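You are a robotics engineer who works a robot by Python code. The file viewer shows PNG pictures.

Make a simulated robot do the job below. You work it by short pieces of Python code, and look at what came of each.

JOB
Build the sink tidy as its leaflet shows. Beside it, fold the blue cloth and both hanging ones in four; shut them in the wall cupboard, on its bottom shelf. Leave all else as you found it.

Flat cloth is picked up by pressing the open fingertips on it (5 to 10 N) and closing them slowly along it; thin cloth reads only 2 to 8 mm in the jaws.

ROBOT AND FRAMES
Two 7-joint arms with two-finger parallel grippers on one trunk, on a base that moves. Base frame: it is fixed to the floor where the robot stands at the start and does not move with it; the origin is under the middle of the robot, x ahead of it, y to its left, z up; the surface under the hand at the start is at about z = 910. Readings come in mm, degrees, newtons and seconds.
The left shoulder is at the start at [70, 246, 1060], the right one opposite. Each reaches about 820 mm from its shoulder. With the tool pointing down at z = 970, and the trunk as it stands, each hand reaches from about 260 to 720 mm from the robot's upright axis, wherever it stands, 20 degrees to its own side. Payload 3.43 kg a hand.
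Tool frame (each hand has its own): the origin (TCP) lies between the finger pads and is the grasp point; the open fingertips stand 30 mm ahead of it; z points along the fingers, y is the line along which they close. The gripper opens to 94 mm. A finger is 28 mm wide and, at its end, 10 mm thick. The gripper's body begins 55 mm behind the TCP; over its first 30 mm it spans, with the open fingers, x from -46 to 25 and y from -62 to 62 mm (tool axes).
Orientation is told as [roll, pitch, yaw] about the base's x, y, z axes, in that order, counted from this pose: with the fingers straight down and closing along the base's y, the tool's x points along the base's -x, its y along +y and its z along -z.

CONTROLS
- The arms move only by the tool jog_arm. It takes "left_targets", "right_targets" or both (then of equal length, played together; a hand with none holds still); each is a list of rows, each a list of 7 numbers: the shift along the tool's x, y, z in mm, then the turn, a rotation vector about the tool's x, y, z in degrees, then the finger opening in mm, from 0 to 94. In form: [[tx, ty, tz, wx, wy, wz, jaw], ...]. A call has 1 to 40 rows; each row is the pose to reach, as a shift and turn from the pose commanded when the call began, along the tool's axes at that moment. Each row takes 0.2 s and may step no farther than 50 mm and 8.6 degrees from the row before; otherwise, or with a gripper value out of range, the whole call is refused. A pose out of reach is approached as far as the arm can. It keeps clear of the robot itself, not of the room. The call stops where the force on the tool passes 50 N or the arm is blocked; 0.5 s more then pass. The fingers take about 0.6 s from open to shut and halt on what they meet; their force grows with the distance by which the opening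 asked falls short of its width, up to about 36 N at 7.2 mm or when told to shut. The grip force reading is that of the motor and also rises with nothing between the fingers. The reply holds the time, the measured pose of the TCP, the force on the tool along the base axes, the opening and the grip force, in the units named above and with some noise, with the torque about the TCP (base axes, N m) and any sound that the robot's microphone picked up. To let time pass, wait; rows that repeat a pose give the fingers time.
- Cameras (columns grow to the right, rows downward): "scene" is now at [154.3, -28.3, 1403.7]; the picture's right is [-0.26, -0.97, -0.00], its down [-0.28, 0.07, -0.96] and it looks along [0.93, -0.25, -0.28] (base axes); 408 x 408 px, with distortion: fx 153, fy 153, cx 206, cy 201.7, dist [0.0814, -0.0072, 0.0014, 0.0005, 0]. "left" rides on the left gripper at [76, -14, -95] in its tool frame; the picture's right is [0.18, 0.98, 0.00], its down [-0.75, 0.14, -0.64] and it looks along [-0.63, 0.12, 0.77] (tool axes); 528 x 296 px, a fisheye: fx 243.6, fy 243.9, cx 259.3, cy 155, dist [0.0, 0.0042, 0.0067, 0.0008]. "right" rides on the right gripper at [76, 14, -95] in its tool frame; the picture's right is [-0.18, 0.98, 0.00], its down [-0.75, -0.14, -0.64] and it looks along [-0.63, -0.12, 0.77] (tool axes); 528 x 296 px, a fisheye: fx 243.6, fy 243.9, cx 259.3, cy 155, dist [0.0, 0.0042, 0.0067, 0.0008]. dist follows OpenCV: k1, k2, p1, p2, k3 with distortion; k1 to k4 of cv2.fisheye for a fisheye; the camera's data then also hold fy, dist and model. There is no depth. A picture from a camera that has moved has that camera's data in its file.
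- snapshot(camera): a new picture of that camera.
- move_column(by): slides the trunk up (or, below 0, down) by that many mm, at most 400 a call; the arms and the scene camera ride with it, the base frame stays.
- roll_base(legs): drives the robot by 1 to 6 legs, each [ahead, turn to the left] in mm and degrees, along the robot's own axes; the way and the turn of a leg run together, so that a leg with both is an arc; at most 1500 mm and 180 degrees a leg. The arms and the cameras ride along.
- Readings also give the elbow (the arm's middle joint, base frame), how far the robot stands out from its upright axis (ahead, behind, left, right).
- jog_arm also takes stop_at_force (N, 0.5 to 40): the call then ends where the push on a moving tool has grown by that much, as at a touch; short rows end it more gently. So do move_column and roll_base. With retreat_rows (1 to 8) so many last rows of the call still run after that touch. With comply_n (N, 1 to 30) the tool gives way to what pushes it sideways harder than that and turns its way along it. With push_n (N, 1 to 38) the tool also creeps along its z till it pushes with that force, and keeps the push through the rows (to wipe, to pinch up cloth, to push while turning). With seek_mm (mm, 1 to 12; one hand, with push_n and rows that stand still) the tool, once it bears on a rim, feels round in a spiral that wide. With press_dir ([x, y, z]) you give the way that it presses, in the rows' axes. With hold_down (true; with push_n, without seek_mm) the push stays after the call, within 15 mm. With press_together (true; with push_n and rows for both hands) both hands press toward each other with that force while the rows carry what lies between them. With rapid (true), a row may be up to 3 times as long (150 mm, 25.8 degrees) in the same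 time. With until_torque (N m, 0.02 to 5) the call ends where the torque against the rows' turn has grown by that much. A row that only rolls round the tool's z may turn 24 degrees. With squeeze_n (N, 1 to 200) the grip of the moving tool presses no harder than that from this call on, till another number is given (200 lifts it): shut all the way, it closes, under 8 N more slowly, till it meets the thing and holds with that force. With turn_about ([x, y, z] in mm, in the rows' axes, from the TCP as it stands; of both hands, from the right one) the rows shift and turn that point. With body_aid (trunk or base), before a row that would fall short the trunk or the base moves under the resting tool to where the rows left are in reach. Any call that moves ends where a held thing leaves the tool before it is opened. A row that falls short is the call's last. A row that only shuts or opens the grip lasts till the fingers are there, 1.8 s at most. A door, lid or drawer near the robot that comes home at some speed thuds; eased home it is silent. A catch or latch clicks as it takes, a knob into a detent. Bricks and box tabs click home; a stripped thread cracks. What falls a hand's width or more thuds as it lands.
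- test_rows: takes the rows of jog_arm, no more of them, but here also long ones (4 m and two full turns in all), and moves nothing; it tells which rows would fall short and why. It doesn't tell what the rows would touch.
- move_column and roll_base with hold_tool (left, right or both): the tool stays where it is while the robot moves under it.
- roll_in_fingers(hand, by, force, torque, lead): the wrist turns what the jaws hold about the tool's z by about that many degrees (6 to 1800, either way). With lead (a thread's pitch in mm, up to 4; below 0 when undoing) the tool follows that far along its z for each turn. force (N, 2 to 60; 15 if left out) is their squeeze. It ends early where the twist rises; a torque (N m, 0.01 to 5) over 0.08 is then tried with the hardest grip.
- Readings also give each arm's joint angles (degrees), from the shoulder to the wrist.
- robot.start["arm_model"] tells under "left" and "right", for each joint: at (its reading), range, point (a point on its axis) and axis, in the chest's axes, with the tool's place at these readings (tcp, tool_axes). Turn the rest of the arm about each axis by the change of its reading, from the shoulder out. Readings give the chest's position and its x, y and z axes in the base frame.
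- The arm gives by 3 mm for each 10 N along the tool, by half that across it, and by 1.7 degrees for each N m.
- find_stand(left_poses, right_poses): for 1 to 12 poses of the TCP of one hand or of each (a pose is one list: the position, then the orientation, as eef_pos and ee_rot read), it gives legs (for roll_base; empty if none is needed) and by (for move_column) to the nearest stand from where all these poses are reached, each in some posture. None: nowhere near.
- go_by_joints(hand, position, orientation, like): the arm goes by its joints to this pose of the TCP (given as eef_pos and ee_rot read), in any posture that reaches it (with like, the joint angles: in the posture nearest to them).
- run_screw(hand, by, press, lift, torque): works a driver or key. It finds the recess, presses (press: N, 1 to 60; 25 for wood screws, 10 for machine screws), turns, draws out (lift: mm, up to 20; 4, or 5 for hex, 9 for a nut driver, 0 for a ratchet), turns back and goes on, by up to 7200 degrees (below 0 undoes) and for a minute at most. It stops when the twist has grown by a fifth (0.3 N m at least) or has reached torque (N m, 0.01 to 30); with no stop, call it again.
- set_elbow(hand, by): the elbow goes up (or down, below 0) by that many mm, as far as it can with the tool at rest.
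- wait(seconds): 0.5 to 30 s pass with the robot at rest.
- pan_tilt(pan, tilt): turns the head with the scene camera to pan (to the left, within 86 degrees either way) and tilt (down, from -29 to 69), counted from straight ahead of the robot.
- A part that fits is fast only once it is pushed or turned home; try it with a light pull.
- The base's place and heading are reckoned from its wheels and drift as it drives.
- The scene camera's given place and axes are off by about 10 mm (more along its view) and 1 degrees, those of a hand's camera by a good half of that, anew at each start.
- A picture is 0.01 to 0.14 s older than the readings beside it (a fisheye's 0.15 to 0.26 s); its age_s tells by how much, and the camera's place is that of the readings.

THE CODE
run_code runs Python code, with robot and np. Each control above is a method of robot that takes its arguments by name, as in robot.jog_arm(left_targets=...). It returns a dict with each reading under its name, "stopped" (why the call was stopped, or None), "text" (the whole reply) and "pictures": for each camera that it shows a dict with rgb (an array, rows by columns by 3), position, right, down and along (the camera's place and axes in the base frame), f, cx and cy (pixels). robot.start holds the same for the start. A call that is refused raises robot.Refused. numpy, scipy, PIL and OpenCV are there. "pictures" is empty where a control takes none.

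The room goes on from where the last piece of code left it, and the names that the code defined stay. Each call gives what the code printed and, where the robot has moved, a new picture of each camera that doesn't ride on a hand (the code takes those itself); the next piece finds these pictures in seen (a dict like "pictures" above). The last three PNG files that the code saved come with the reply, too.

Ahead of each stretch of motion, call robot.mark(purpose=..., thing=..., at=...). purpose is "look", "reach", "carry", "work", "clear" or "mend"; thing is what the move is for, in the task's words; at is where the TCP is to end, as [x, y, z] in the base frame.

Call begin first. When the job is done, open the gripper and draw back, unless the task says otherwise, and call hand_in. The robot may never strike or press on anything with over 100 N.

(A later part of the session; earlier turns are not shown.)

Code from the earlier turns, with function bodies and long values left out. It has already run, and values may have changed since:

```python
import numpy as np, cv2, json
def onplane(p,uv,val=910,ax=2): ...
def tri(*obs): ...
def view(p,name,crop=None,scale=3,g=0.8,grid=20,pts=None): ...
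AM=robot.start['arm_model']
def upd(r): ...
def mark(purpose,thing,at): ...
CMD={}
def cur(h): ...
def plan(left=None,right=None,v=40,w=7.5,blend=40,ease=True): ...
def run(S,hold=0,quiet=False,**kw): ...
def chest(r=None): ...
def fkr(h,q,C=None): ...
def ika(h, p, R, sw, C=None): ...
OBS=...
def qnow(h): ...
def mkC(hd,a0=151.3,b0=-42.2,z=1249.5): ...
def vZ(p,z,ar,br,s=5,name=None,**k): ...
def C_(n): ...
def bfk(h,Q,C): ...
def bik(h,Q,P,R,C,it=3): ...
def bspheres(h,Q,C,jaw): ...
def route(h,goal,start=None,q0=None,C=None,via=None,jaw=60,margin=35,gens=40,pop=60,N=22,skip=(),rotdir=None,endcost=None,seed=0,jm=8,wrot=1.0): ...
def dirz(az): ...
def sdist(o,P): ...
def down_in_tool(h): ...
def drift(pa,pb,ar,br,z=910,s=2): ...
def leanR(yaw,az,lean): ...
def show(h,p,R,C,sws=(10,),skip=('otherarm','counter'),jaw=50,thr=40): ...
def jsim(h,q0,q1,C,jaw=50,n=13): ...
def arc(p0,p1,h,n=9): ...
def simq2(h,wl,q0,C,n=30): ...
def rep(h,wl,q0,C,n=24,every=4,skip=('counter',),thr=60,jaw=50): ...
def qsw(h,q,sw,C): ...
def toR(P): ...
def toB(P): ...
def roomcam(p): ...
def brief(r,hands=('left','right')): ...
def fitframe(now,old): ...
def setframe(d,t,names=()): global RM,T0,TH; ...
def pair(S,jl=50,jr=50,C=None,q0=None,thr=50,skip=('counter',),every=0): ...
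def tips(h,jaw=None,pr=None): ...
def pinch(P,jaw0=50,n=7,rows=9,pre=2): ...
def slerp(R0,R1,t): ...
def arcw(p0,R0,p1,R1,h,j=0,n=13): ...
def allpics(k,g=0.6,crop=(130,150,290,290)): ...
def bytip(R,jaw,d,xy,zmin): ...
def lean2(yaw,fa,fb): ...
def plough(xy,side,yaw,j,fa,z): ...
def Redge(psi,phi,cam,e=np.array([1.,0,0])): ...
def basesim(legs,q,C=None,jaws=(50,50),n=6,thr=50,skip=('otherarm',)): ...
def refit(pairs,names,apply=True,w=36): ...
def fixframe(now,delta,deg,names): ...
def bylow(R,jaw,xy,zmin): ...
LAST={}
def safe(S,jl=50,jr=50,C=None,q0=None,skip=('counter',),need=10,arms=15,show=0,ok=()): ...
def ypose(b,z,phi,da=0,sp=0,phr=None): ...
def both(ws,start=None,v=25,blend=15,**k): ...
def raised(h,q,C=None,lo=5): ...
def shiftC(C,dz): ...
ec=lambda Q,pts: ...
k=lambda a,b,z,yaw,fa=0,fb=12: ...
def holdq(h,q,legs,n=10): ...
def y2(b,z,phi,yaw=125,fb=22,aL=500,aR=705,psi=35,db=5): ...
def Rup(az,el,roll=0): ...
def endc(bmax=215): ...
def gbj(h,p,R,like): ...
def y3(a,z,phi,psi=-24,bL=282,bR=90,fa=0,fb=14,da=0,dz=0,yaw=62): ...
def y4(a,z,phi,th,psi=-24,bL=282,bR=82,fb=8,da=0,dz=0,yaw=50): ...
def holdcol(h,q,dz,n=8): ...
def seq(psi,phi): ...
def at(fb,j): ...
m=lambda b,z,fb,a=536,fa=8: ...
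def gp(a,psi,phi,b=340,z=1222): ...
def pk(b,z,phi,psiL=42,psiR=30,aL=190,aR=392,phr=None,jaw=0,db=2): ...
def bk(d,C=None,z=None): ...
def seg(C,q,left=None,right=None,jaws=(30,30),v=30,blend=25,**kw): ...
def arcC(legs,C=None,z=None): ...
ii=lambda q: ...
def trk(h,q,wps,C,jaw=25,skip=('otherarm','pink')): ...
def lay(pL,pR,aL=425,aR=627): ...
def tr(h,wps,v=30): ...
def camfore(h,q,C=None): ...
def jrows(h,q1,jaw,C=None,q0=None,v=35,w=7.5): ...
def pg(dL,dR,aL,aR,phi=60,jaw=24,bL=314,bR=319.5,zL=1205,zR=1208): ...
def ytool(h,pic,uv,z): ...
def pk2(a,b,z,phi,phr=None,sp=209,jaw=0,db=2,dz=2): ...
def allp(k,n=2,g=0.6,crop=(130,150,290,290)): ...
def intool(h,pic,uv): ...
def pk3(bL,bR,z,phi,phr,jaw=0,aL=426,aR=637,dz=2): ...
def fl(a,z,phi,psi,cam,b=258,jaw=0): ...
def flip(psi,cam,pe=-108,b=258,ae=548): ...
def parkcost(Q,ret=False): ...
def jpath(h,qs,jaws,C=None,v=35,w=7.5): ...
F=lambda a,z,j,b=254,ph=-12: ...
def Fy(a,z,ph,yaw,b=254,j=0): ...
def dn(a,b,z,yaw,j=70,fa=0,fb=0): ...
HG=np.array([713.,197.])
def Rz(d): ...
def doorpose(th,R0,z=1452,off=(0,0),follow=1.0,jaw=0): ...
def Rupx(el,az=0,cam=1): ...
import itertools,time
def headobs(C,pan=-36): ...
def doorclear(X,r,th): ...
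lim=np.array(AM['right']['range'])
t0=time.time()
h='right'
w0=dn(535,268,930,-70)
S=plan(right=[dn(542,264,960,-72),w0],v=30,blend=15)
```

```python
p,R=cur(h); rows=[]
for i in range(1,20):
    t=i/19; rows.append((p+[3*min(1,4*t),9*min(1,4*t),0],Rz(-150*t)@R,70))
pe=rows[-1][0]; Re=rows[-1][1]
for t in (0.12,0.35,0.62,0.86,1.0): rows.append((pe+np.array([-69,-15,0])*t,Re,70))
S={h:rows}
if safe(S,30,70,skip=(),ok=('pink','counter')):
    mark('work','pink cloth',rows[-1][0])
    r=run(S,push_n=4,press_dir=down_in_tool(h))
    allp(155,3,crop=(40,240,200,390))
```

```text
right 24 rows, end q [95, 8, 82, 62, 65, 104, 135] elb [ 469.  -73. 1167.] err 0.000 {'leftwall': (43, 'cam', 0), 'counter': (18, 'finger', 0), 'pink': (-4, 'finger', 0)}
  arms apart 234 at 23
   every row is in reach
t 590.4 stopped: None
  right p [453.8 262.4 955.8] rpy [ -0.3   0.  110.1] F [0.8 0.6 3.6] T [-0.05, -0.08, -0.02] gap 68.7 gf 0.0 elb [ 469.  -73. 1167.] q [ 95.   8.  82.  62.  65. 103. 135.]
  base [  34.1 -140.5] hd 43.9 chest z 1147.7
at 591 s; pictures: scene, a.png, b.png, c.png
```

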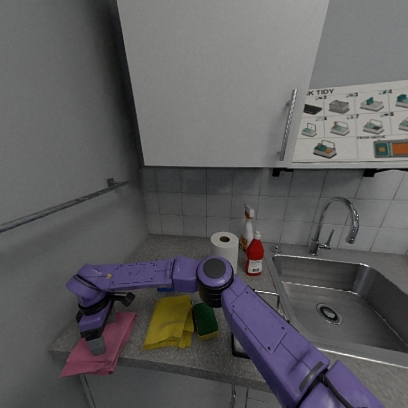

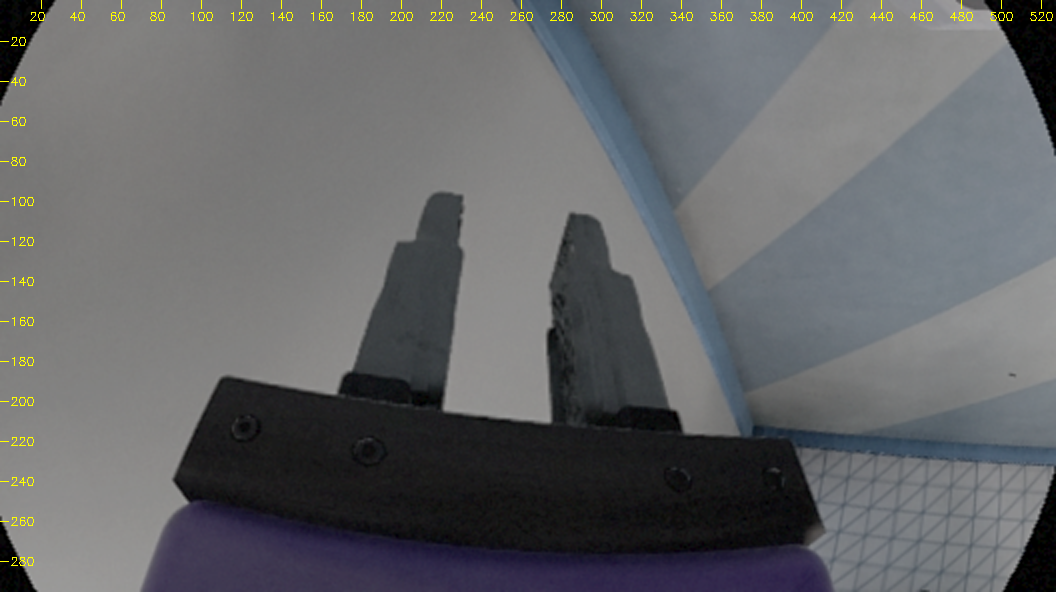

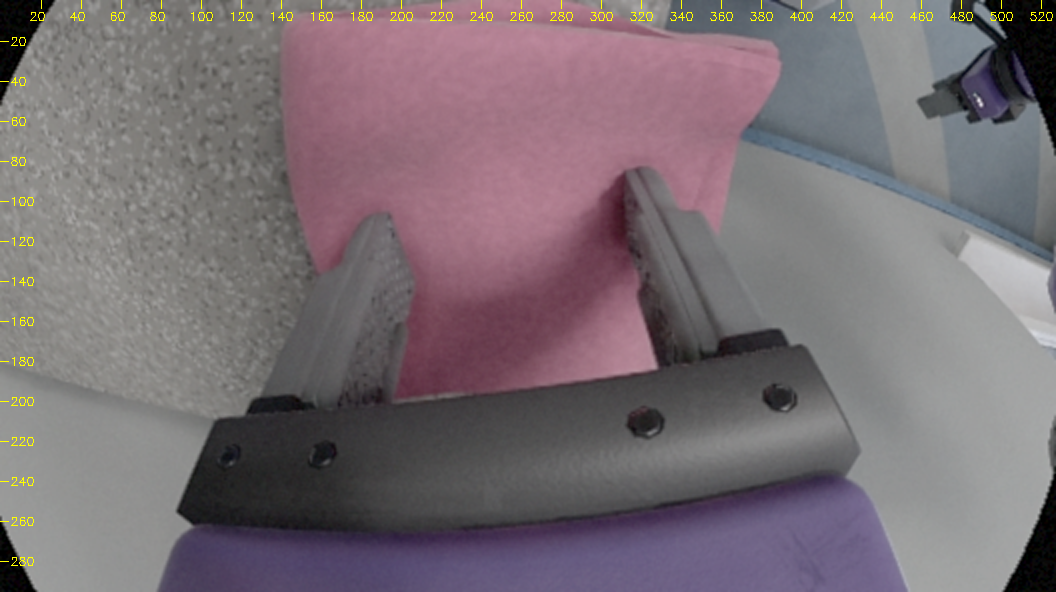

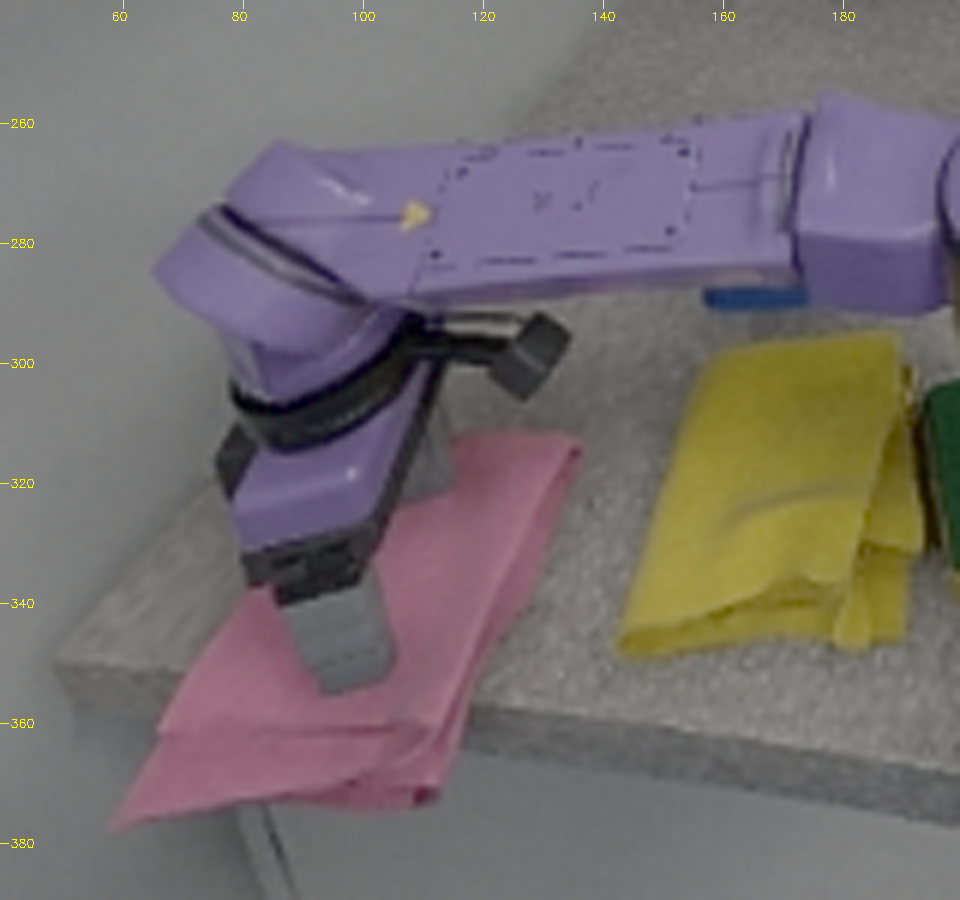

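```python
R8,S8=C_('r155'),C_('s155')
print(tri((R8,(389,33)),(S8,(111,360))))
print([np.round(onplane(R8,uv,926)[0]).tolist() for uv in [(389,30),(366,62),(352,90),(350,100),(372,65),(360,115),(140,10),(145,80),(157,130)]])
print([np.round(onplane(S8,uv,926)[0]).tolist() for uv in [(66,361.5),(85,362),(100,361),(110,360),(58,377),(85,373),(105,366)]],np.round(onplane(S8,(111,373),912)[0]))
view(R8,'a.png',crop=(300,0,420,130),scale=7,g=0.8)
```

```text
(array([398.3, 199.2, 943.1]), [[1.4, 6.9], [1.5, -0.4]])
[[391.0, 195.0, 926.0], [398.0, 217.0, 926.0], [401.0, 236.0, 926.0], [399.0, 243.0, 926.0], [394.0, 218.0, 926.0], [389.0, 251.0, 926.0], [523.0, 207.0, 926.0], [521.0, 249.0, 926.0], [516.0, 284.0, 926.0]]
[[392.0, 333.0, 926.0], [395.0, 280.0, 926.0], [400.0, 241.0, 926.0], [404.0, 215.0, 926.0], [365.0, 324.0, 926.0], [376.0, 261.0, 926.0], [392.0, 219.0, 926.0]] [387. 201. 912.]
at 591 s; pictures: a.png
```

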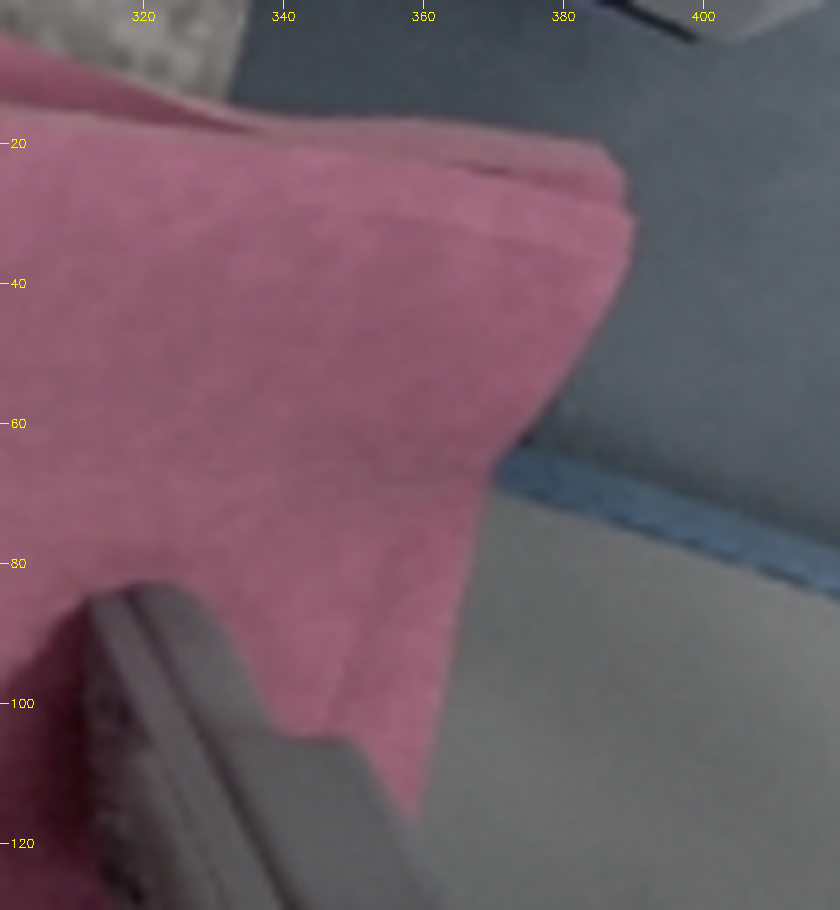

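```python
p,R=cur(h)
r=run({h:[(p+[-4,0,0],R,70),(p+[-8,0,0],R,70)]},push_n=4,press_dir=down_in_tool(h))
p,R=cur(h)
W=[(p+[0,0,30],R,66),(p+[15,-45,130],slerp(R,Rupx(-60,60,1)@Rz(0),0.0),45)]
S=plan(right=W,v=35,blend=20)
if safe(S,30,70,skip=(),ok=('pink','counter')):
    mark('clear','pink cloth',W[-1][0]); r=run(S)
    allp(156,3,crop=(40,240,200,390))
```

```text
t 591.7 stopped: None
  right p [445.5 261.7 955.7] rpy [ -0.3   0.  110.1] F [0.5 0.8 3.2] T [-0.01, -0.08, -0.01] gap 68.7 gf 0.0 elb [ 470.  -72. 1167.] q [ 95.   8.  82.  64.  65. 103. 137.]
  base [  34.1 -140.5] hd 43.9 chest z 1147.7
right 6 rows, end q [109, 16, 84, 72, 68, 117, 130] elb [ 486. -116. 1238.] err 0.000 {'counter': (34, 'finger', 0), 'pink': (12, 'finger', 0)}
  arms apart 228 at 0
   every row is in reach
t 593.9 stopped: None
  right p [ 461.3  217.2 1084.3] rpy [  0.    0.2 110. ] F [-0.1  0.6 -0.6] T [-0.08, -0.02, -0.01] gap 44.0 gf 0.0 elb [ 486. -115. 1238.] q [109.  16.  84.  71.  69. 117. 130.]
  base [  34.1 -140.5] hd 43.9 chest z 1147.7
at 594 s; pictures: scene, a.png, b.png, c.png
```

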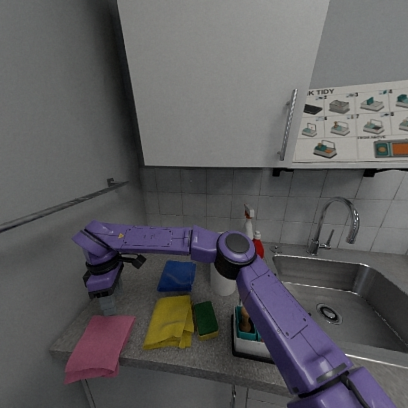

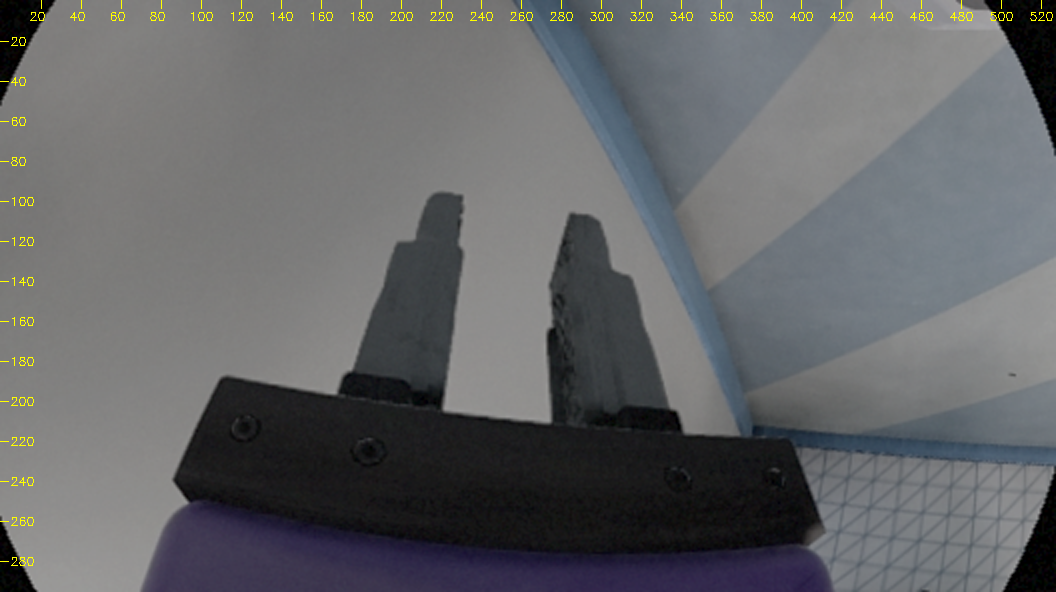

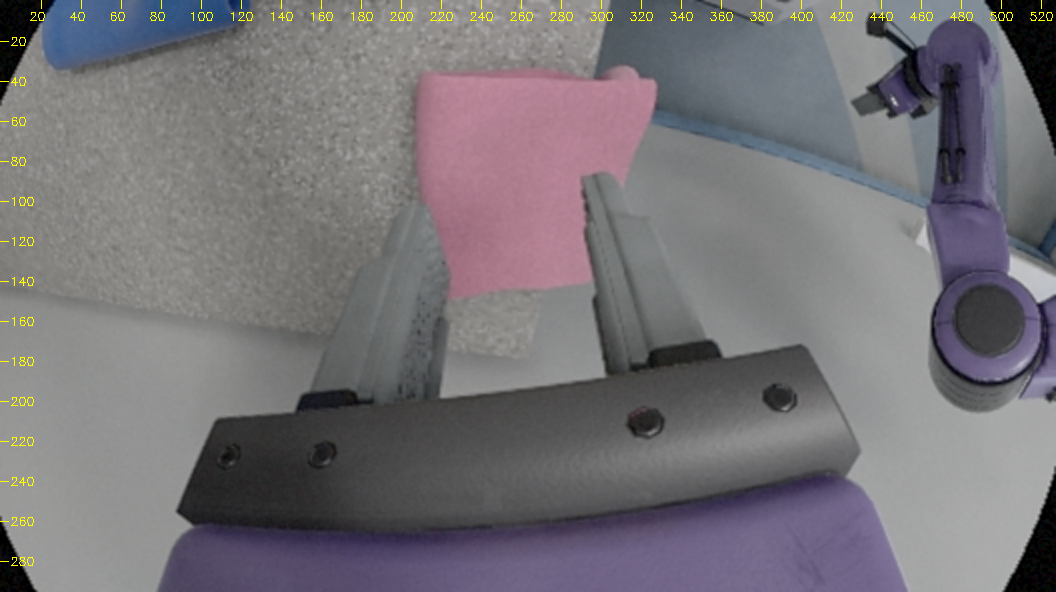

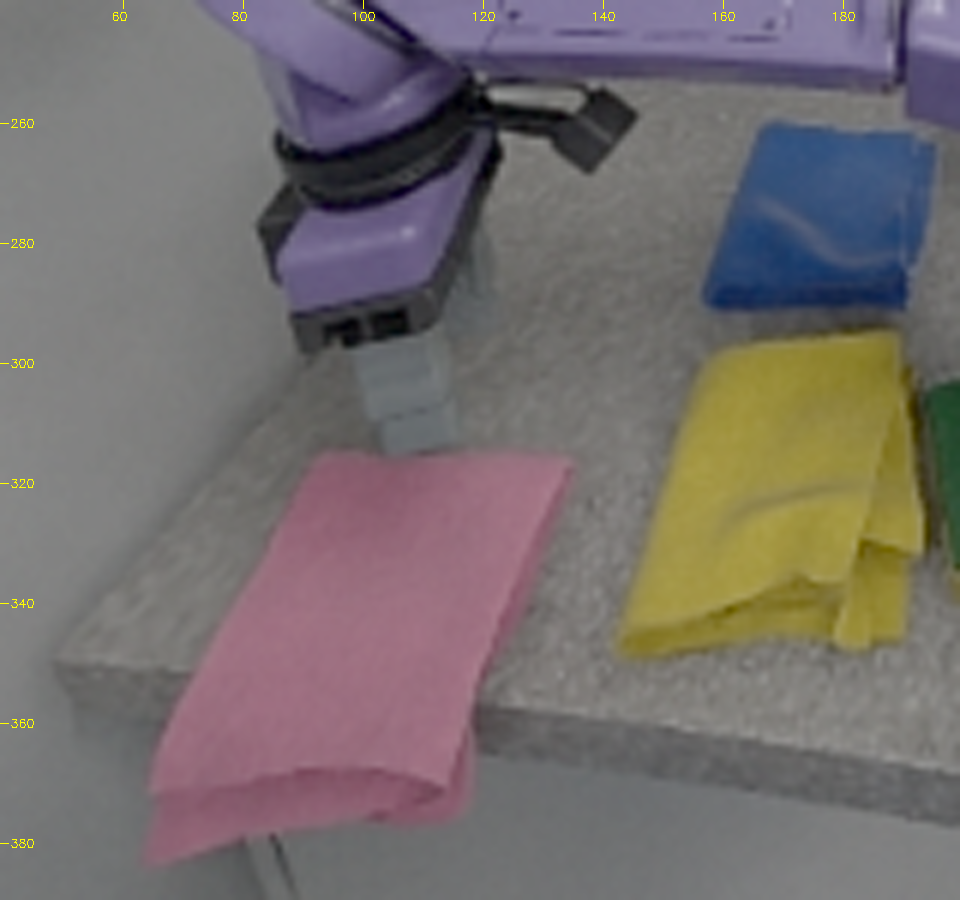

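```python
print('pink fold',[np.round(onplane(C_('s156'),uv,922)[0]).tolist() for uv in [(92,315.5),(135,316)]])
OBS['pink']=('box',[368,190,880],[518,340,935])
q={h_:np.array(qnow(h_)) for h_ in ('left','right')}
Cd=basesim([[-70,0]],q)
OBS.update(headobs(Cd)); OBS.pop('torso')
R0=Rupx(90,0,1)
pre=doorpose(0,R0,z=1395,off=(-8,0),jaw=44)
for sw in (60,75,90,105):
    for x in ika('right',pre[0],pre[1],sw,Cd):
        c0=trk('right',x,[doorpose(0,R0,z=1456)],Cd,jaw=44,skip=('otherarm','cupboard','handle'))
        c=trk('right',c0[0],[doorpose(t,R0,z=1456) for t in range(6,88,6)],Cd,jaw=14,skip=('otherarm','cupboard','handle'))
        print(sw,ii(x),np.round(fkr('right',x,Cd)[2][3]),'->',ii(c[0]),c[1])
```

```text
pink fold [[507.0, 367.0, 922.0], [517.0, 214.0, 922.0]]
base ends [ -18. -187. 1148.] 44 {'left': [-96.0, 108.0, 593.0], 'right': [411.0, 169.0, 1085.0]} {}
90 [155, 85, 31, 95, 127, -102, -20] [ 431. -495. 1173.] -> [120, 1, 73, 77, 164, -119, -157] err 0.000 mg (0, 5) eb -122 
90 [155, 85, 31, 95, -117, 102, 96] [ 431. -495. 1173.] -> [127, -2, 65, 77, -92, 127, -58] err 0.000 mg (4, 1) eb -125
at 594 s; pictures: none, as the robot has not moved
```

```python
for legs in ([[-50,-6]],[[-35,-9]],[[-15,-10]]):
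  Cd=arcC(legs); OBS['head']=headobs(Cd)['head']; print(legs,np.round(Cd[0]))
  for sw in (80,90,100):
    for x in ika('right',pre[0],pre[1],sw,Cd):
        if x[5]<0: continue
        c0=trk('right',x,[doorpose(0,R0,z=1456)],Cd,jaw=44,skip=('otherarm','cupboard','handle'))
        c=trk('right',c0[0],[doorpose(t,R0,z=1456) for t in range(6,88,6)],Cd,jaw=14,skip=('otherarm','cupboard','handle'))
        print('  ',sw,ii(x),np.round(fkr('right',x,Cd)[2][3]),'->',ii(c[0]),c[1])
```

```text
[[-50, -6]] [  -5. -171. 1148.]
   80 [144, 75, 36, 95, -114, 112, 92] [ 428. -494. 1209.] -> [126, -7, 70, 74, -92, 125, -56] err 0.000 mg (10, 4) eb -127 
   80 [-36, 105, -144, 95, -114, 112, 92] [ 428. -494. 1209.] -> [-66, 144, -92, 115, -85, 72, -43] err 0.729 mg (0, 1) eb -293 
   90 [115, 80, 71, 95, -117, 102, 96] [ 433. -496. 1173.] -> [112, -4, 86, 74, -103, 109, -54] err 0.000 mg (10, 4) eb -118 
   90 [-65, 100, -109, 95, -117, 102, 96] [ 433. -496. 1173.] -> [-66, 144, -92, 116, -85, 72, -42] err 0.850 mg (0, 1) eb -295 
   100 [72, 79, 119, 95, -120, 93, 100] [ 437. -493. 1137.] -> [89, -7, 111, 74, -121, 83, -46] err 0.000 mg (10, 4) eb -96 
[[-35, -9]] [   6. -160. 1148.]
   80 [137, 73, 44, 95, -114, 112, 92] [ 430. -495. 1209.] -> [124, -9, 74, 74, -94, 122, -57] err 0.000 mg (10, 4) eb -125 
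   80 [-43, 107, -136, 95, -114, 112, 92] [ 430. -495. 1209.] -> [-66, 144, -90, 119, -83, 69, -41] err 0.802 mg (0, 1) eb -312 
   90 [110, 77, 76, 95, -117, 102, 95] [ 435. -498. 1173.] -> [110, -7, 89, 74, -104, 106, -54] err 0.000 mg (10, 4) eb -116 
   100 [75, 76, 116, 95, -120, 93, 99] [ 439. -494. 1137.] -> [91, -10, 110, 74, -119, 84, -47] err 0.000 mg (10, 4) eb -97 
[[-15, -10]] [  21. -148. 1148.]
   80 [143, 74, 38, 99, -114, 112, 91] [ 432. -498. 1210.] -> [127, -10, 73, 78, -93, 126, -60] err 0.000 mg (7, 4) eb -122 
   80 [-37, 106, -142, 99, -114, 112, 91] [ 432. -498. 1210.] -> [-66, 145, -90, 120, -83, 70, -43] err 0.785 mg (0, 1) eb -302 
   90 [113, 79, 73, 99, -117, 102, 95] [ 438. -500. 1172.] -> [112, -7, 88, 78, -103, 109, -58] err 0.000 mg (7, 4) eb -112 
   100 [71, 78, 120, 99, -120, 93, 99] [ 442. -496. 1135.] -> [89, -11, 110, 78, -119, 83, -50] err 0.000 mg (7, 4) eb -89
at 594 s; pictures: none, as the robot has not moved
```

```python
basesim([[-45,-7]],q,skip=('otherarm','head'))
mark('reach','wall cupboard',pre[0])
r=robot.roll_base(legs=[[-45,-7]]); upd(r); CMD['left']=CMD['right']=None; brief(r,('right',))
C=chest(); OBS['head']=headobs(C)['head']
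xg=[x for x in ika('right',pre[0],pre[1],86,C) if x[5]>0 and abs(x[2])<100][0]; print(ii(xg))
jsim('right',qnow('right'),xg,C,44)
```

```text
base ends [  -1. -167. 1148.] 37 {'left': [-43.0, 135.0, 593.0], 'right': [467.0, 133.0, 1085.0]} {}
t 595.8 stopped: None
  right p [ 466.6  133.2 1084.3] rpy [  0.    0.2 103. ] F [ 0.   0.3 -0.3] T [-0.05, 0.02, -0.01] gap 44.0 gf 0.0 elb [ 450. -200. 1238.] q [109.  16.  84.  71.  68. 117. 130.]
  base [   1.7 -170.7] hd 37.1 chest z 1147.7
[127, 78, 57, 95, -116, 106, 94]
    [ 466.  133. 1084.] z [0.0, -0.0, -1.0] elb [ 450. -200. 1238.]
    [ 628.   68. 1120.] z [0.55, -0.05, -0.84] elb [ 467. -250. 1245.]
    [ 742.  -24. 1198.] z [0.88, -0.21, -0.42] elb [ 475. -303. 1246.]
    [ 789. -120. 1290.] z [0.93, -0.36, 0.1] elb [ 475. -357. 1242.]
    [ 777. -195. 1366.] z [0.72, -0.39, 0.58] elb [ 468. -408. 1230.]
    [ 726. -238. 1404.] z [0.37, -0.26, 0.89] elb [ 453. -455. 1212.]
    [ 660. -251. 1395.] z [0.0, -0.0, 1.0] elb [ 432. -497. 1187.]
  clear: {'cupboard': (-21, 'finger', 10), 'handle': (7, 'finger', 11), 'roll': (28, 'finger', 4)}
at 596 s; pictures: scene
```

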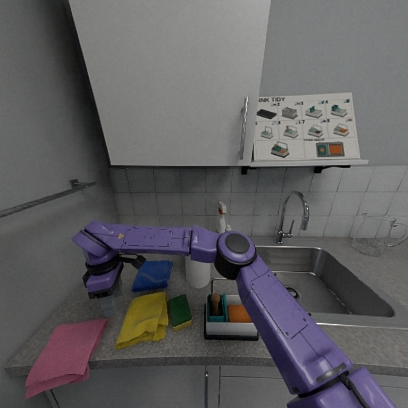

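```python
q0=np.array(qnow('right'))
best=None
for k4,k1 in [(28,0),(36,0),(30,-8)]:
    qm=(q0+xg)/2+np.array([k1,-3,0,k4,0,0,0]); qm2=0.2*q0+0.8*xg+np.array([k1/2,-3,0,k4*0.62,0,0,0]); qm1=0.8*q0+0.2*xg+np.array([k1/2+2,0,0,k4*0.6,0,0,0])
    sr=jpath('right',[q0,qm1,qm,qm2,xg],(44,44),v=45,w=8.2); sr[-1]=pre
    S={'right':sr}; print(k4,k1); ok=safe(S,30,44,skip=(),show=5,need=20,ok=('handle',))
```

```text
28 0
    4 [ 559.   83. 1114.] [121, 25, 70, 91, 46, 107, 129] elb [ 453. -257. 1280.]
    9 [ 616.   47. 1181.] [133, 31, 54, 106, 16, 100, 133] elb [ 440. -303. 1314.]
    14 [ 644.  -13. 1289.] [148, 30, 33, 112, -19, 107, 135] elb [ 407. -333. 1355.]
    19 [ 654. -118. 1379.] [159, 19, 5, 108, -47, 132, 128] elb [ 360. -320. 1392.]
    24 [ 659. -232. 1399.] [141, -8, -39, 97, -33, 158, 129] elb [ 348. -185. 1359.]
right 26 rows, end q [135, -9, -46, 95, -31, 162, 126] elb [ 362. -174. 1340.] err 0.000 {'cupboard': (23, 'finger', 21), 'handle': (10, 'finger', 23), 'roll': (36, 'wrist', 22)}
  arms apart 286 at 0
   every row is in reach
36 0
    4 [ 535.   86. 1104.] [121, 25, 71, 95, 46, 107, 129] elb [ 453. -256. 1280.]
    9 [ 571.   58. 1165.] [134, 31, 55, 114, 15, 100, 133] elb [ 438. -303. 1317.]
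    14 [ 599.    3. 1278.] [150, 30, 33, 120, -23, 109, 136] elb [ 401. -335. 1360.]
    19 [ 629. -106. 1374.] [160, 18, 6, 112, -51, 136, 126] elb [ 351. -319. 1398.]
    24 [ 655. -228. 1398.] [142, -8, -38, 98, -37, 160, 126] elb [ 345. -187. 1362.]
right 26 rows, end q [135, -9, -47, 95, -28, 160, 129] elb [ 362. -170. 1337.] err 0.000 {'cupboard': (35, 'finger', 25), 'handle': (12, 'finger', 24), 'roll': (37, 'wrist', 22)}
  arms apart 281 at 0
   every row is in reach
30 -8
    4 [ 554.   80. 1080.] [118, 26, 69, 93, 45, 106, 129] elb [ 458. -255. 1268.]
    9 [ 609.   47. 1117.] [129, 30, 51, 110, 13, 99, 135] elb [ 450. -293. 1297.]
    14 [ 647.   -9. 1231.] [144, 28, 29, 114, -22, 109, 137] elb [ 415. -315. 1346.]
    19 [ 660. -113. 1348.] [155, 16, 2, 108, -46, 135, 129] elb [ 363. -298. 1389.]
    24 [ 660. -230. 1394.] [142, -6, -37, 97, -40, 162, 123] elb [ 350. -192. 1362.]
right 26 rows, end q [135, -9, -47, 95, -30, 161, 127] elb [ 362. -172. 1339.] err 0.000 {'cupboard': (25, 'finger', 22), 'handle': (16, 'finger', 24), 'roll': (24, 'wrist', 21)}
  arms apart 282 at 0
   every row is in reach
at 596 s; pictures: scene
```

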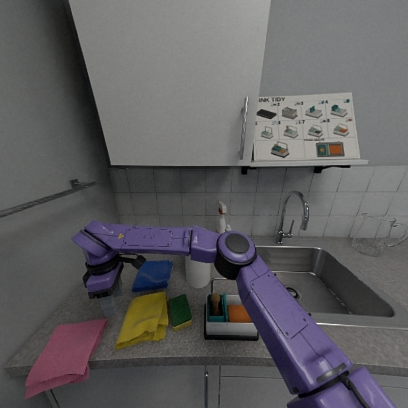

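```python
def jclear(h,qa,qb,C,jaw=44,skip=('otherarm',),n=15):
    Q=np.array([qa+(qb-qa)*t for t in np.linspace(0,1,n)]); X,r,_,_=bspheres(h,Q,C,jaw); P=bfk(h,Q,C)[0]
    d=P[-1]-P[0]; d/=np.linalg.norm(d); dev=np.linalg.norm((P-P[0])-np.outer((P-P[0])@d,d),axis=1).max(); sink=min(P[0,2],P[-1,2])-P[:,2].min()
    cl={k_:int((sdist(o,X.reshape(-1,3)).reshape(n,-1)-r).min()) for k_,o in OBS.items() if k_ not in skip}
    return {k_:v for k_,v in cl.items() if v<60},int(dev),int(sink)
pre=doorpose(0,R0,z=1385,off=(-14,0),jaw=44)
xg=[x for x in ika('right',pre[0],pre[1],86,C) if x[5]>0 and abs(x[2])<100][0]
for f,k4,k1 in [(0.5,36,0),(0.6,34,0),(0.6,40,-4),(0.68,32,-4)]:
    qm=q0+(xg-q0)*f+np.array([k1,-3,0,k4,0,0,0]); print(f,k4,np.round(fkr('right',qm,C)[0]),jclear('right',q0,qm,C),jclear('right',qm,xg,C))
```

```text
0.5 36 [ 583.   34. 1214.] ({}, 68, 2) ({'cupboard': 17, 'handle': 19, 'roll': 32}, 63, 0)
0.6 34 [ 601.   -2. 1272.] ({'roll': 54}, 94, 1) ({'cupboard': 23, 'handle': 20, 'roll': 33}, 42, 0)
0.6 40 [ 569.   13. 1224.] ({}, 94, 5) ({'cupboard': 31, 'handle': 24, 'roll': 28}, 48, 0)
0.68 32 [ 612.  -30. 1277.] ({'roll': 35}, 112, 2) ({'cupboard': 31, 'handle': 24, 'roll': 27}, 30, 0)
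at 596 s; pictures: none, as the robot has not moved
```

```python
qm=q0+(xg-q0)*0.6+np.array([-3,-3,0,39,0,0,0]); Pm,Rm=fkr('right',qm,C)[:2]
mark('reach','wall cupboard',pre[0])
r=gbj('right',Pm,Rm,qm)
print(jclear('right',np.array(qnow('right')),xg,chest()))
r=gbj('right',pre[0],pre[1],xg)
allp(157,4,crop=(180,80,330,260))
```

```text
Traceback (most recent call last):
  File "code364", line 3, in <module>
    r=gbj('right',Pm,Rm,qm)
  File "code256", line 2, in gbj
    r=robot.go_by_joints(hand=h,position=[float(x) for x in toB(p)],orientation=[float(x) for x in R2rpy(RM@R)],like=[float(x) for x in like]); upd(r); CMD[h]=None; brief(r,(h,)); return r
Refused: it found no way there; nothing moved
at 596 s; pictures: scene
```

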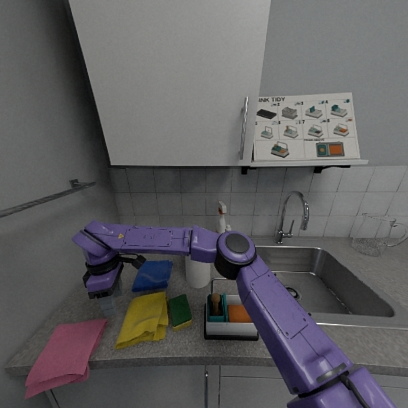

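```python
eg=fkr('right',xg,C)[2][3]
ec=lambda Q,pts:(np.linalg.norm(pts[:,3]-eg,axis=1)/50)**2
cands=[]
for rd,seed in ((None,0),('long',1)):
    W=route('right',pre,via=(570,-40,1240),jaw=44,margin=35,gens=50,endcost=ec,rotdir=rd,seed=seed)
    S=plan(right=W,v=42,w=8,blend=10); ok=safe(S,30,44,skip=(),show=5,need=18); cands.append((S,ok,LAST['right']))
```

```text
route cost 12.6
    4 [ 525.   55. 1146.] [126, 29, 73, 94, 54, 114, 116] elb [ 449. -281. 1297.]
    9 [ 589.  -33. 1223.] [143, 49, 61, 117, 30, 102, 103] elb [ 434. -399. 1307.]
    14 [ 630.  -83. 1284.] [151, 62, 45, 128, -11, 93, 101] elb [ 425. -462. 1273.]
    19 [ 651. -136. 1330.] [149, 67, 33, 121, -63, 100, 104] elb [ 428. -478. 1245.]
    24 [ 655. -215. 1370.] [146, 70, 30, 104, -103, 115, 93] elb [ 429. -486. 1227.]
right 28 rows, end q [148, 73, 30, 97, -115, 117, 89] elb [ 425. -496. 1217.] err 0.000 {'cupboard': (39, 'finger', 24), 'handle': (28, 'finger', 27), 'roll': (36, 'wrist', 23)}
  arms apart 281 at 0
   every row is in reach
route cost 204.2
    4 [ 411.  103. 1139.] [121, 9, 75, 69, 72, 137, 114] elb [ 415. -183. 1290.]
    9 [ 425.   12. 1210.] [116, 34, 88, 78, 92, 141, 101] elb [ 470. -293. 1258.]
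    14 [ 485.  -60. 1275.] [105, 53, 101, 76, 117, 132, 101] elb [ 482. -378. 1205.]
    19 [ 567.  -53. 1293.] [100, 65, 108, 82, 130, 92, 111] elb [ 468. -435. 1183.]
    24 [ 640.  -18. 1286.] [95, 69, 110, 92, 127, 49, 112] elb [ 460. -455. 1168.]
    29 [ 675.  -75. 1310.] [83, 62, 122, 67, 152, 80, 78] elb [ 476. -421. 1143.]
    34 [ 669. -143. 1339.] [69, 54, 141, 60, 162, 99, 89] elb [ 481. -394. 1103.]
    39 [ 660. -211. 1368.] [76, 43, 147, 41, 162, 120, 107] elb [ 491. -337. 1118.]
right 44 rows, end q [83, 40, 147, 29, 162, 127, 120] elb [ 493. -319. 1143.] err 0.630 {'cupboard': (1, 'finger', 42), 'handle': (23, 'finger', 42), 'shelf': (34, 'grip', 43), 'roll': (34, 'cam', 29), 'redbottle': (35, 'fore', 39), 'spray': (26, 'wrist', 41)}
  arms apart 224 at 2
   right hand would fall short: row 33, 34, 35, 36, 37, 38, 39, 40 (row 33: joint 3, 5 at its end (1 is at the shoulder); short by 3.0 mm and 2.0 degrees; another posture of the arm reaches the last pose; with body_aid the robot looks for a place from which the rows are in reach)
at 596 s; pictures: scene
```

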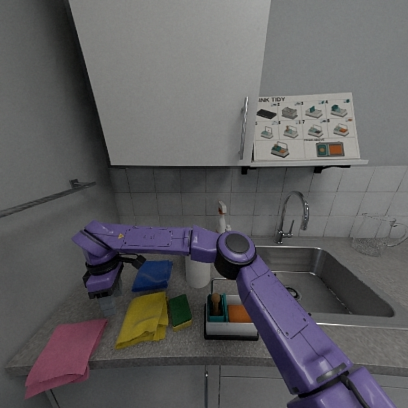

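```python
S=cands[0][0]
mark('reach','wall cupboard',pre[0]); r=run(S)
allp(157,4,crop=(180,80,330,260))
```

```text
t 602.0 stopped: None
  right p [ 654.5 -250.2 1384.5] rpy [-179.8    0.     0.1] F [-6.1 -0.4  0.4] T [-0.02, 0.73, 0.09] gap 44.0 gf 0.1 elb [ 427. -495. 1215.] q [ 146.   73.   32.   97. -115.  116.   89.]
  base [   1.7 -170.7] hd 37.1 chest z 1147.7
at 602 s; pictures: scene, a.png, b.png, c.png
```

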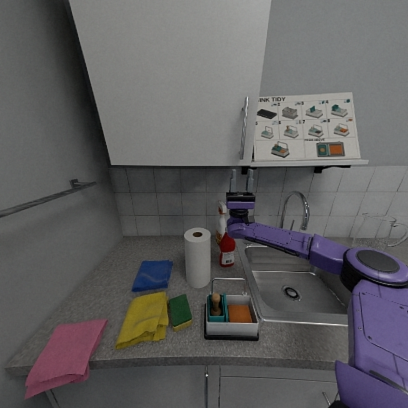

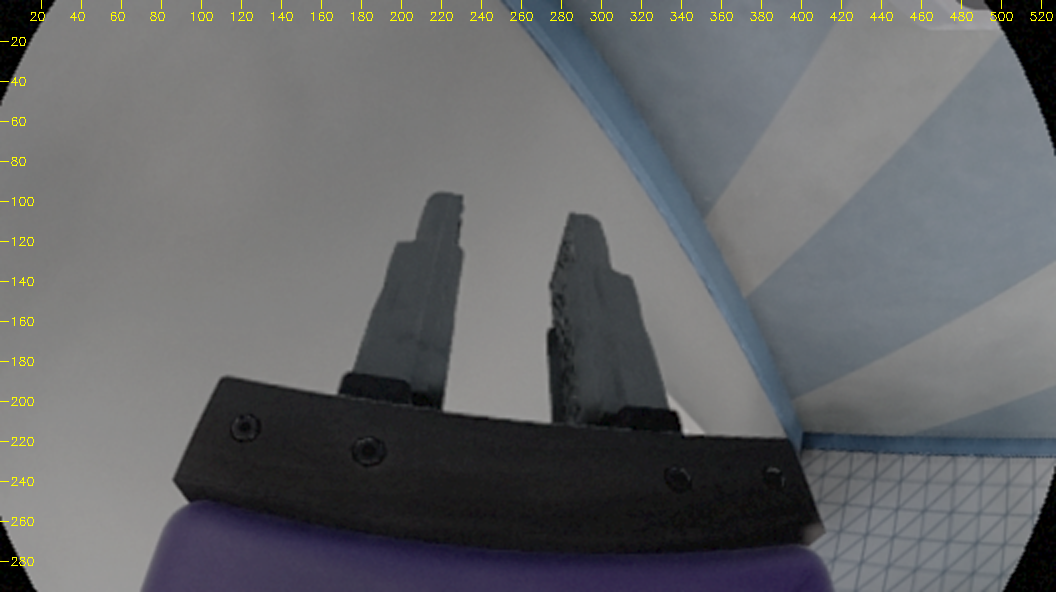

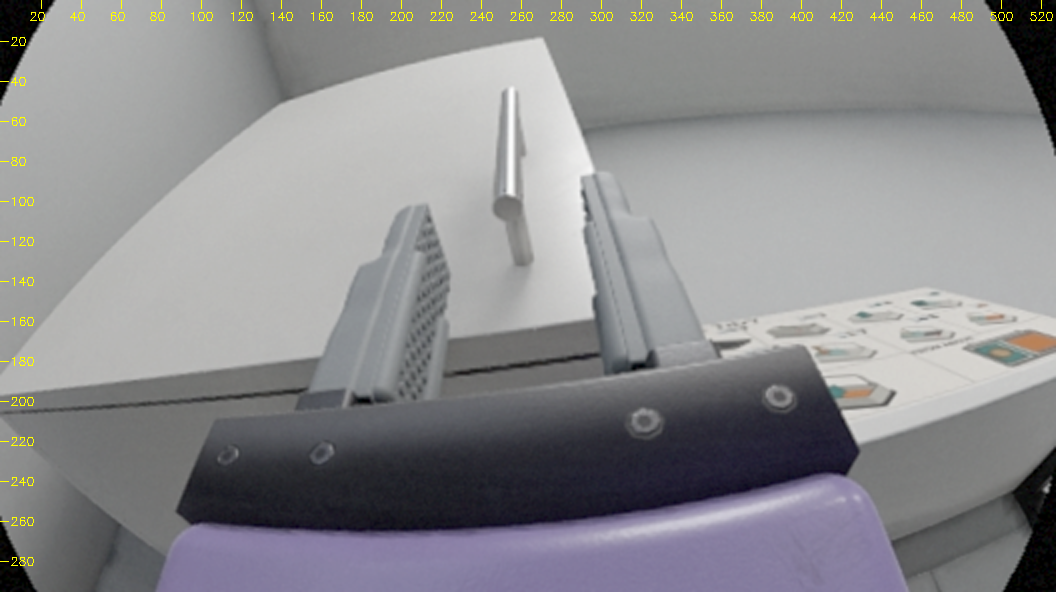

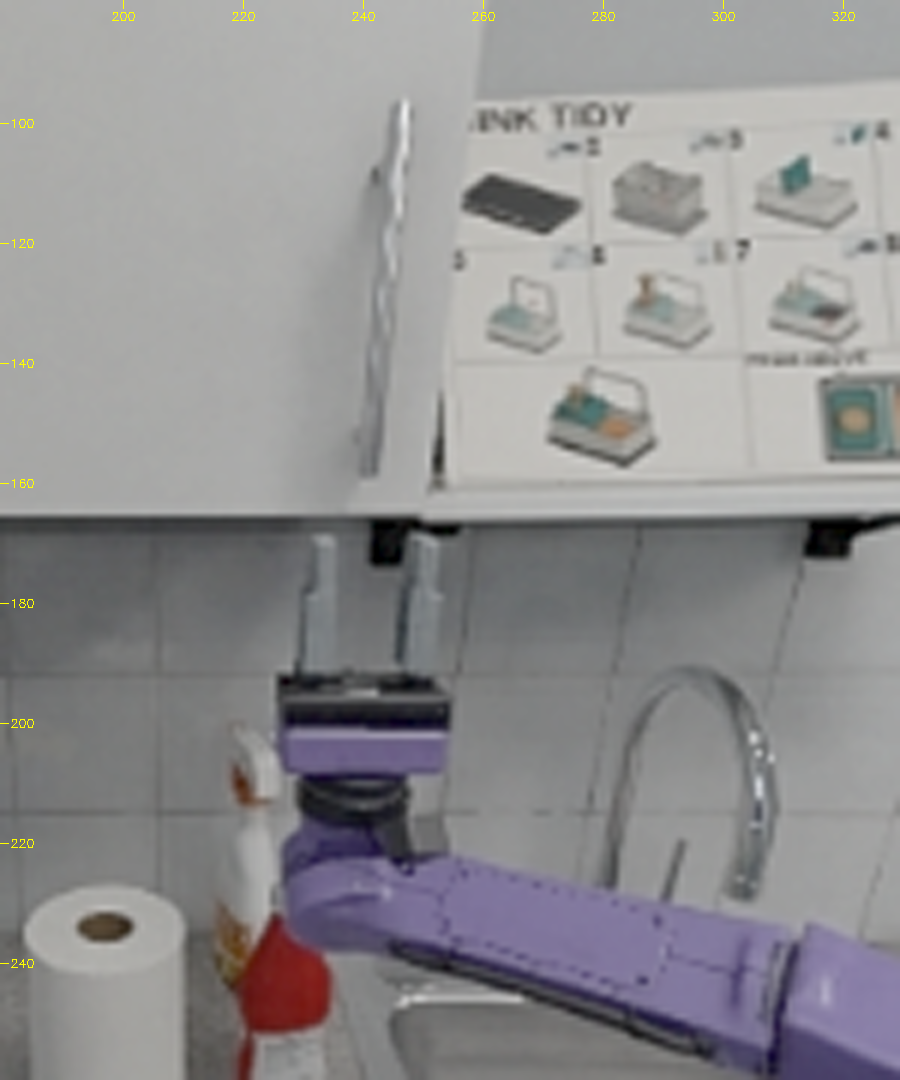

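```python
R9,S9=C_('r157'),C_('s157')
print('bar end',tri((R9,(253.5,103)),(S9,(241,158.7))),tri((R9,(253.5,103)),(S9,(241,158.7)),(C_('s153'),(281.3,160))))
print('bar top',tri((R9,(255,45)),(S9,(246.7,96.3))))
print('post foot',tri((R9,(261,130)),(S9,(239.3,152.5)),(C_('s153'),(278.3,152.3))))
print('door bottom edge',[np.round(onplane(R9,uv,1421)[0]).tolist() for uv in [(2,196),(155,178.5),(225,168),(295,159)]])
print('door back edge',[np.round(onplane(R9,uv,1421)[0]).tolist() for uv in [(2,205.5),(150,195.5),(225,187),(297,177)]])
print('scene',[np.round(onplane(S9,uv,712,0)[0]).tolist() for uv in [(111,165.5),(250,165.3),(200,165.5)]])
print('pink fold',[np.round(onplane(S9,uv,922)[0]).tolist() for uv in [(57,325),(108,320)]])
```

```text
bar end (array([ 663.6, -248.2, 1446. ]), [[1.7, -0.8], [-0.4, 0.1]]) (array([ 662.8, -248.8, 1445. ]), [[2.4, -1.3], [-0.2, 0.4], [-0.5, -0.3]])
bar top (array([ 661. , -249.5, 1613.1]), [[1.6, -0.7], [-0.9, 0.2]])
post foot (array([ 699.1, -248.2, 1463.3]), [[2.3, -1.2], [-0.4, 0.1], [-0.4, 0.1]])
door bottom edge [[697.0, 144.0, 1421.0], [701.0, -155.0, 1421.0], [700.0, -218.0, 1421.0], [702.0, -270.0, 1421.0]]
door back edge [[717.0, 181.0, 1421.0], [721.0, -139.0, 1421.0], [721.0, -212.0, 1421.0], [721.0, -270.0, 1421.0]]
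scene [[712.0, 211.0, 1423.0], [712.0, -293.0, 1418.0], [712.0, -111.0, 1421.0]]
pink fold [[507.0, 371.0, 922.0], [513.0, 211.0, 922.0]]
at 602 s; pictures: none, as the robot has not moved
```

```python
HG=np.array([710.,198.]); HB=np.array([662.5,-248.6]); ZH=1456
g=doorpose(0,R0,z=ZH,jaw=44)
S=plan(right=[doorpose(0,R0,z=1420,off=(-2,0),jaw=44),doorpose(0,R0,z=ZH,jaw=34)],v=22,blend=10)
S['right']+=[doorpose(0,R0,z=ZH,jaw=18),doorpose(0,R0,z=ZH,jaw=0),doorpose(0,R0,z=ZH,jaw=0)]
if safe(S,30,44,skip=(),ok=('handle','cupboard')):
    mark('reach','wall cupboard',g[0]); r=run(S)
    ths=[0.4,1.2,2.4,4,6,8.5,11.5,14.5,17.5,20.5,23.5,26.5,29,31,32]
    S={'right':[doorpose(t,R0,z=ZH,jaw=0) for t in ths]}
    if 8<r['right_gripper_opening' if 'right_gripper_opening' in r else [k_ for k_ in r if 'right' in k_ and ('open' in k_ or 'gap' in k_)][0]]<16 and safe(S,30,12,skip=(),ok=('handle','cupboard')):
        mark('work','wall cupboard',S['right'][-1][0]); r=run(S,comply_n=6); print(r['text'][-300:])
    allp(158,4,crop=(80,60,280,260))
```

```text
right 8 rows, end q [152, 68, 32, 91, -105, 107, 97] elb [ 424. -484. 1244.] err 0.000 {'cupboard': (18, 'grip', 4), 'handle': (-10, 'finger', 7)}
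  arms apart 464 at 4
   every row is in reach
t 604.9 stopped: None
  right p [ 663.1 -246.4 1456.3] rpy [180.   -0.1   0.1] F [-6.6  4.1  0.6] T [0.58, 0.53, -0.01] gap 11.8 gf 36.6 elb [ 424. -483. 1245.] q [ 152.   68.   32.   91. -105.  107.   97.]
  base [   1.7 -170.7] hd 37.1 chest z 1147.7
right 15 rows, end q [158, 69, 42, 133, -99, 110, 21] elb [ 413. -491. 1255.] err 0.000 {'cupboard': (20, 'grip', 0), 'handle': (-11, 'finger', 0)}
  arms apart 438 at 14
   every row is in reach
t 608.5 stopped: None
  right p [ 428.  -158.6 1455.9] rpy [180.   -1.1 -28.2] F [-17.8 -17.5   0.1] T [-0.17, 1.31, -0.11] gap 11.9 gf 36.4 elb [ 414. -492. 1254.] q [158.  69.  42. 133. -99. 109.  26.]
  base [   1.7 -170.7] hd 37.1 chest z 1147.7
   right off by [-5.1 -3.  -0.1]
, -200.0]
trunk travel left (down, up): [-728.0, 112.0]
robot x, y, heading: [-30.3, -166.9, 25.8]
stands out: [400.0, 270.0, 310.0, 590.0]
chest position: [-35.4, -166.2, 1147.7]
chest axes: [[0.9011, 0.4336, 0.0038], [-0.4336, 0.9011, 0.0017], [-0.0026, -0.0032, 1.0]]
head pan, tilt: [-36.0, 20.0]
at 609 s; pictures: scene, a.png, b.png, c.png
```

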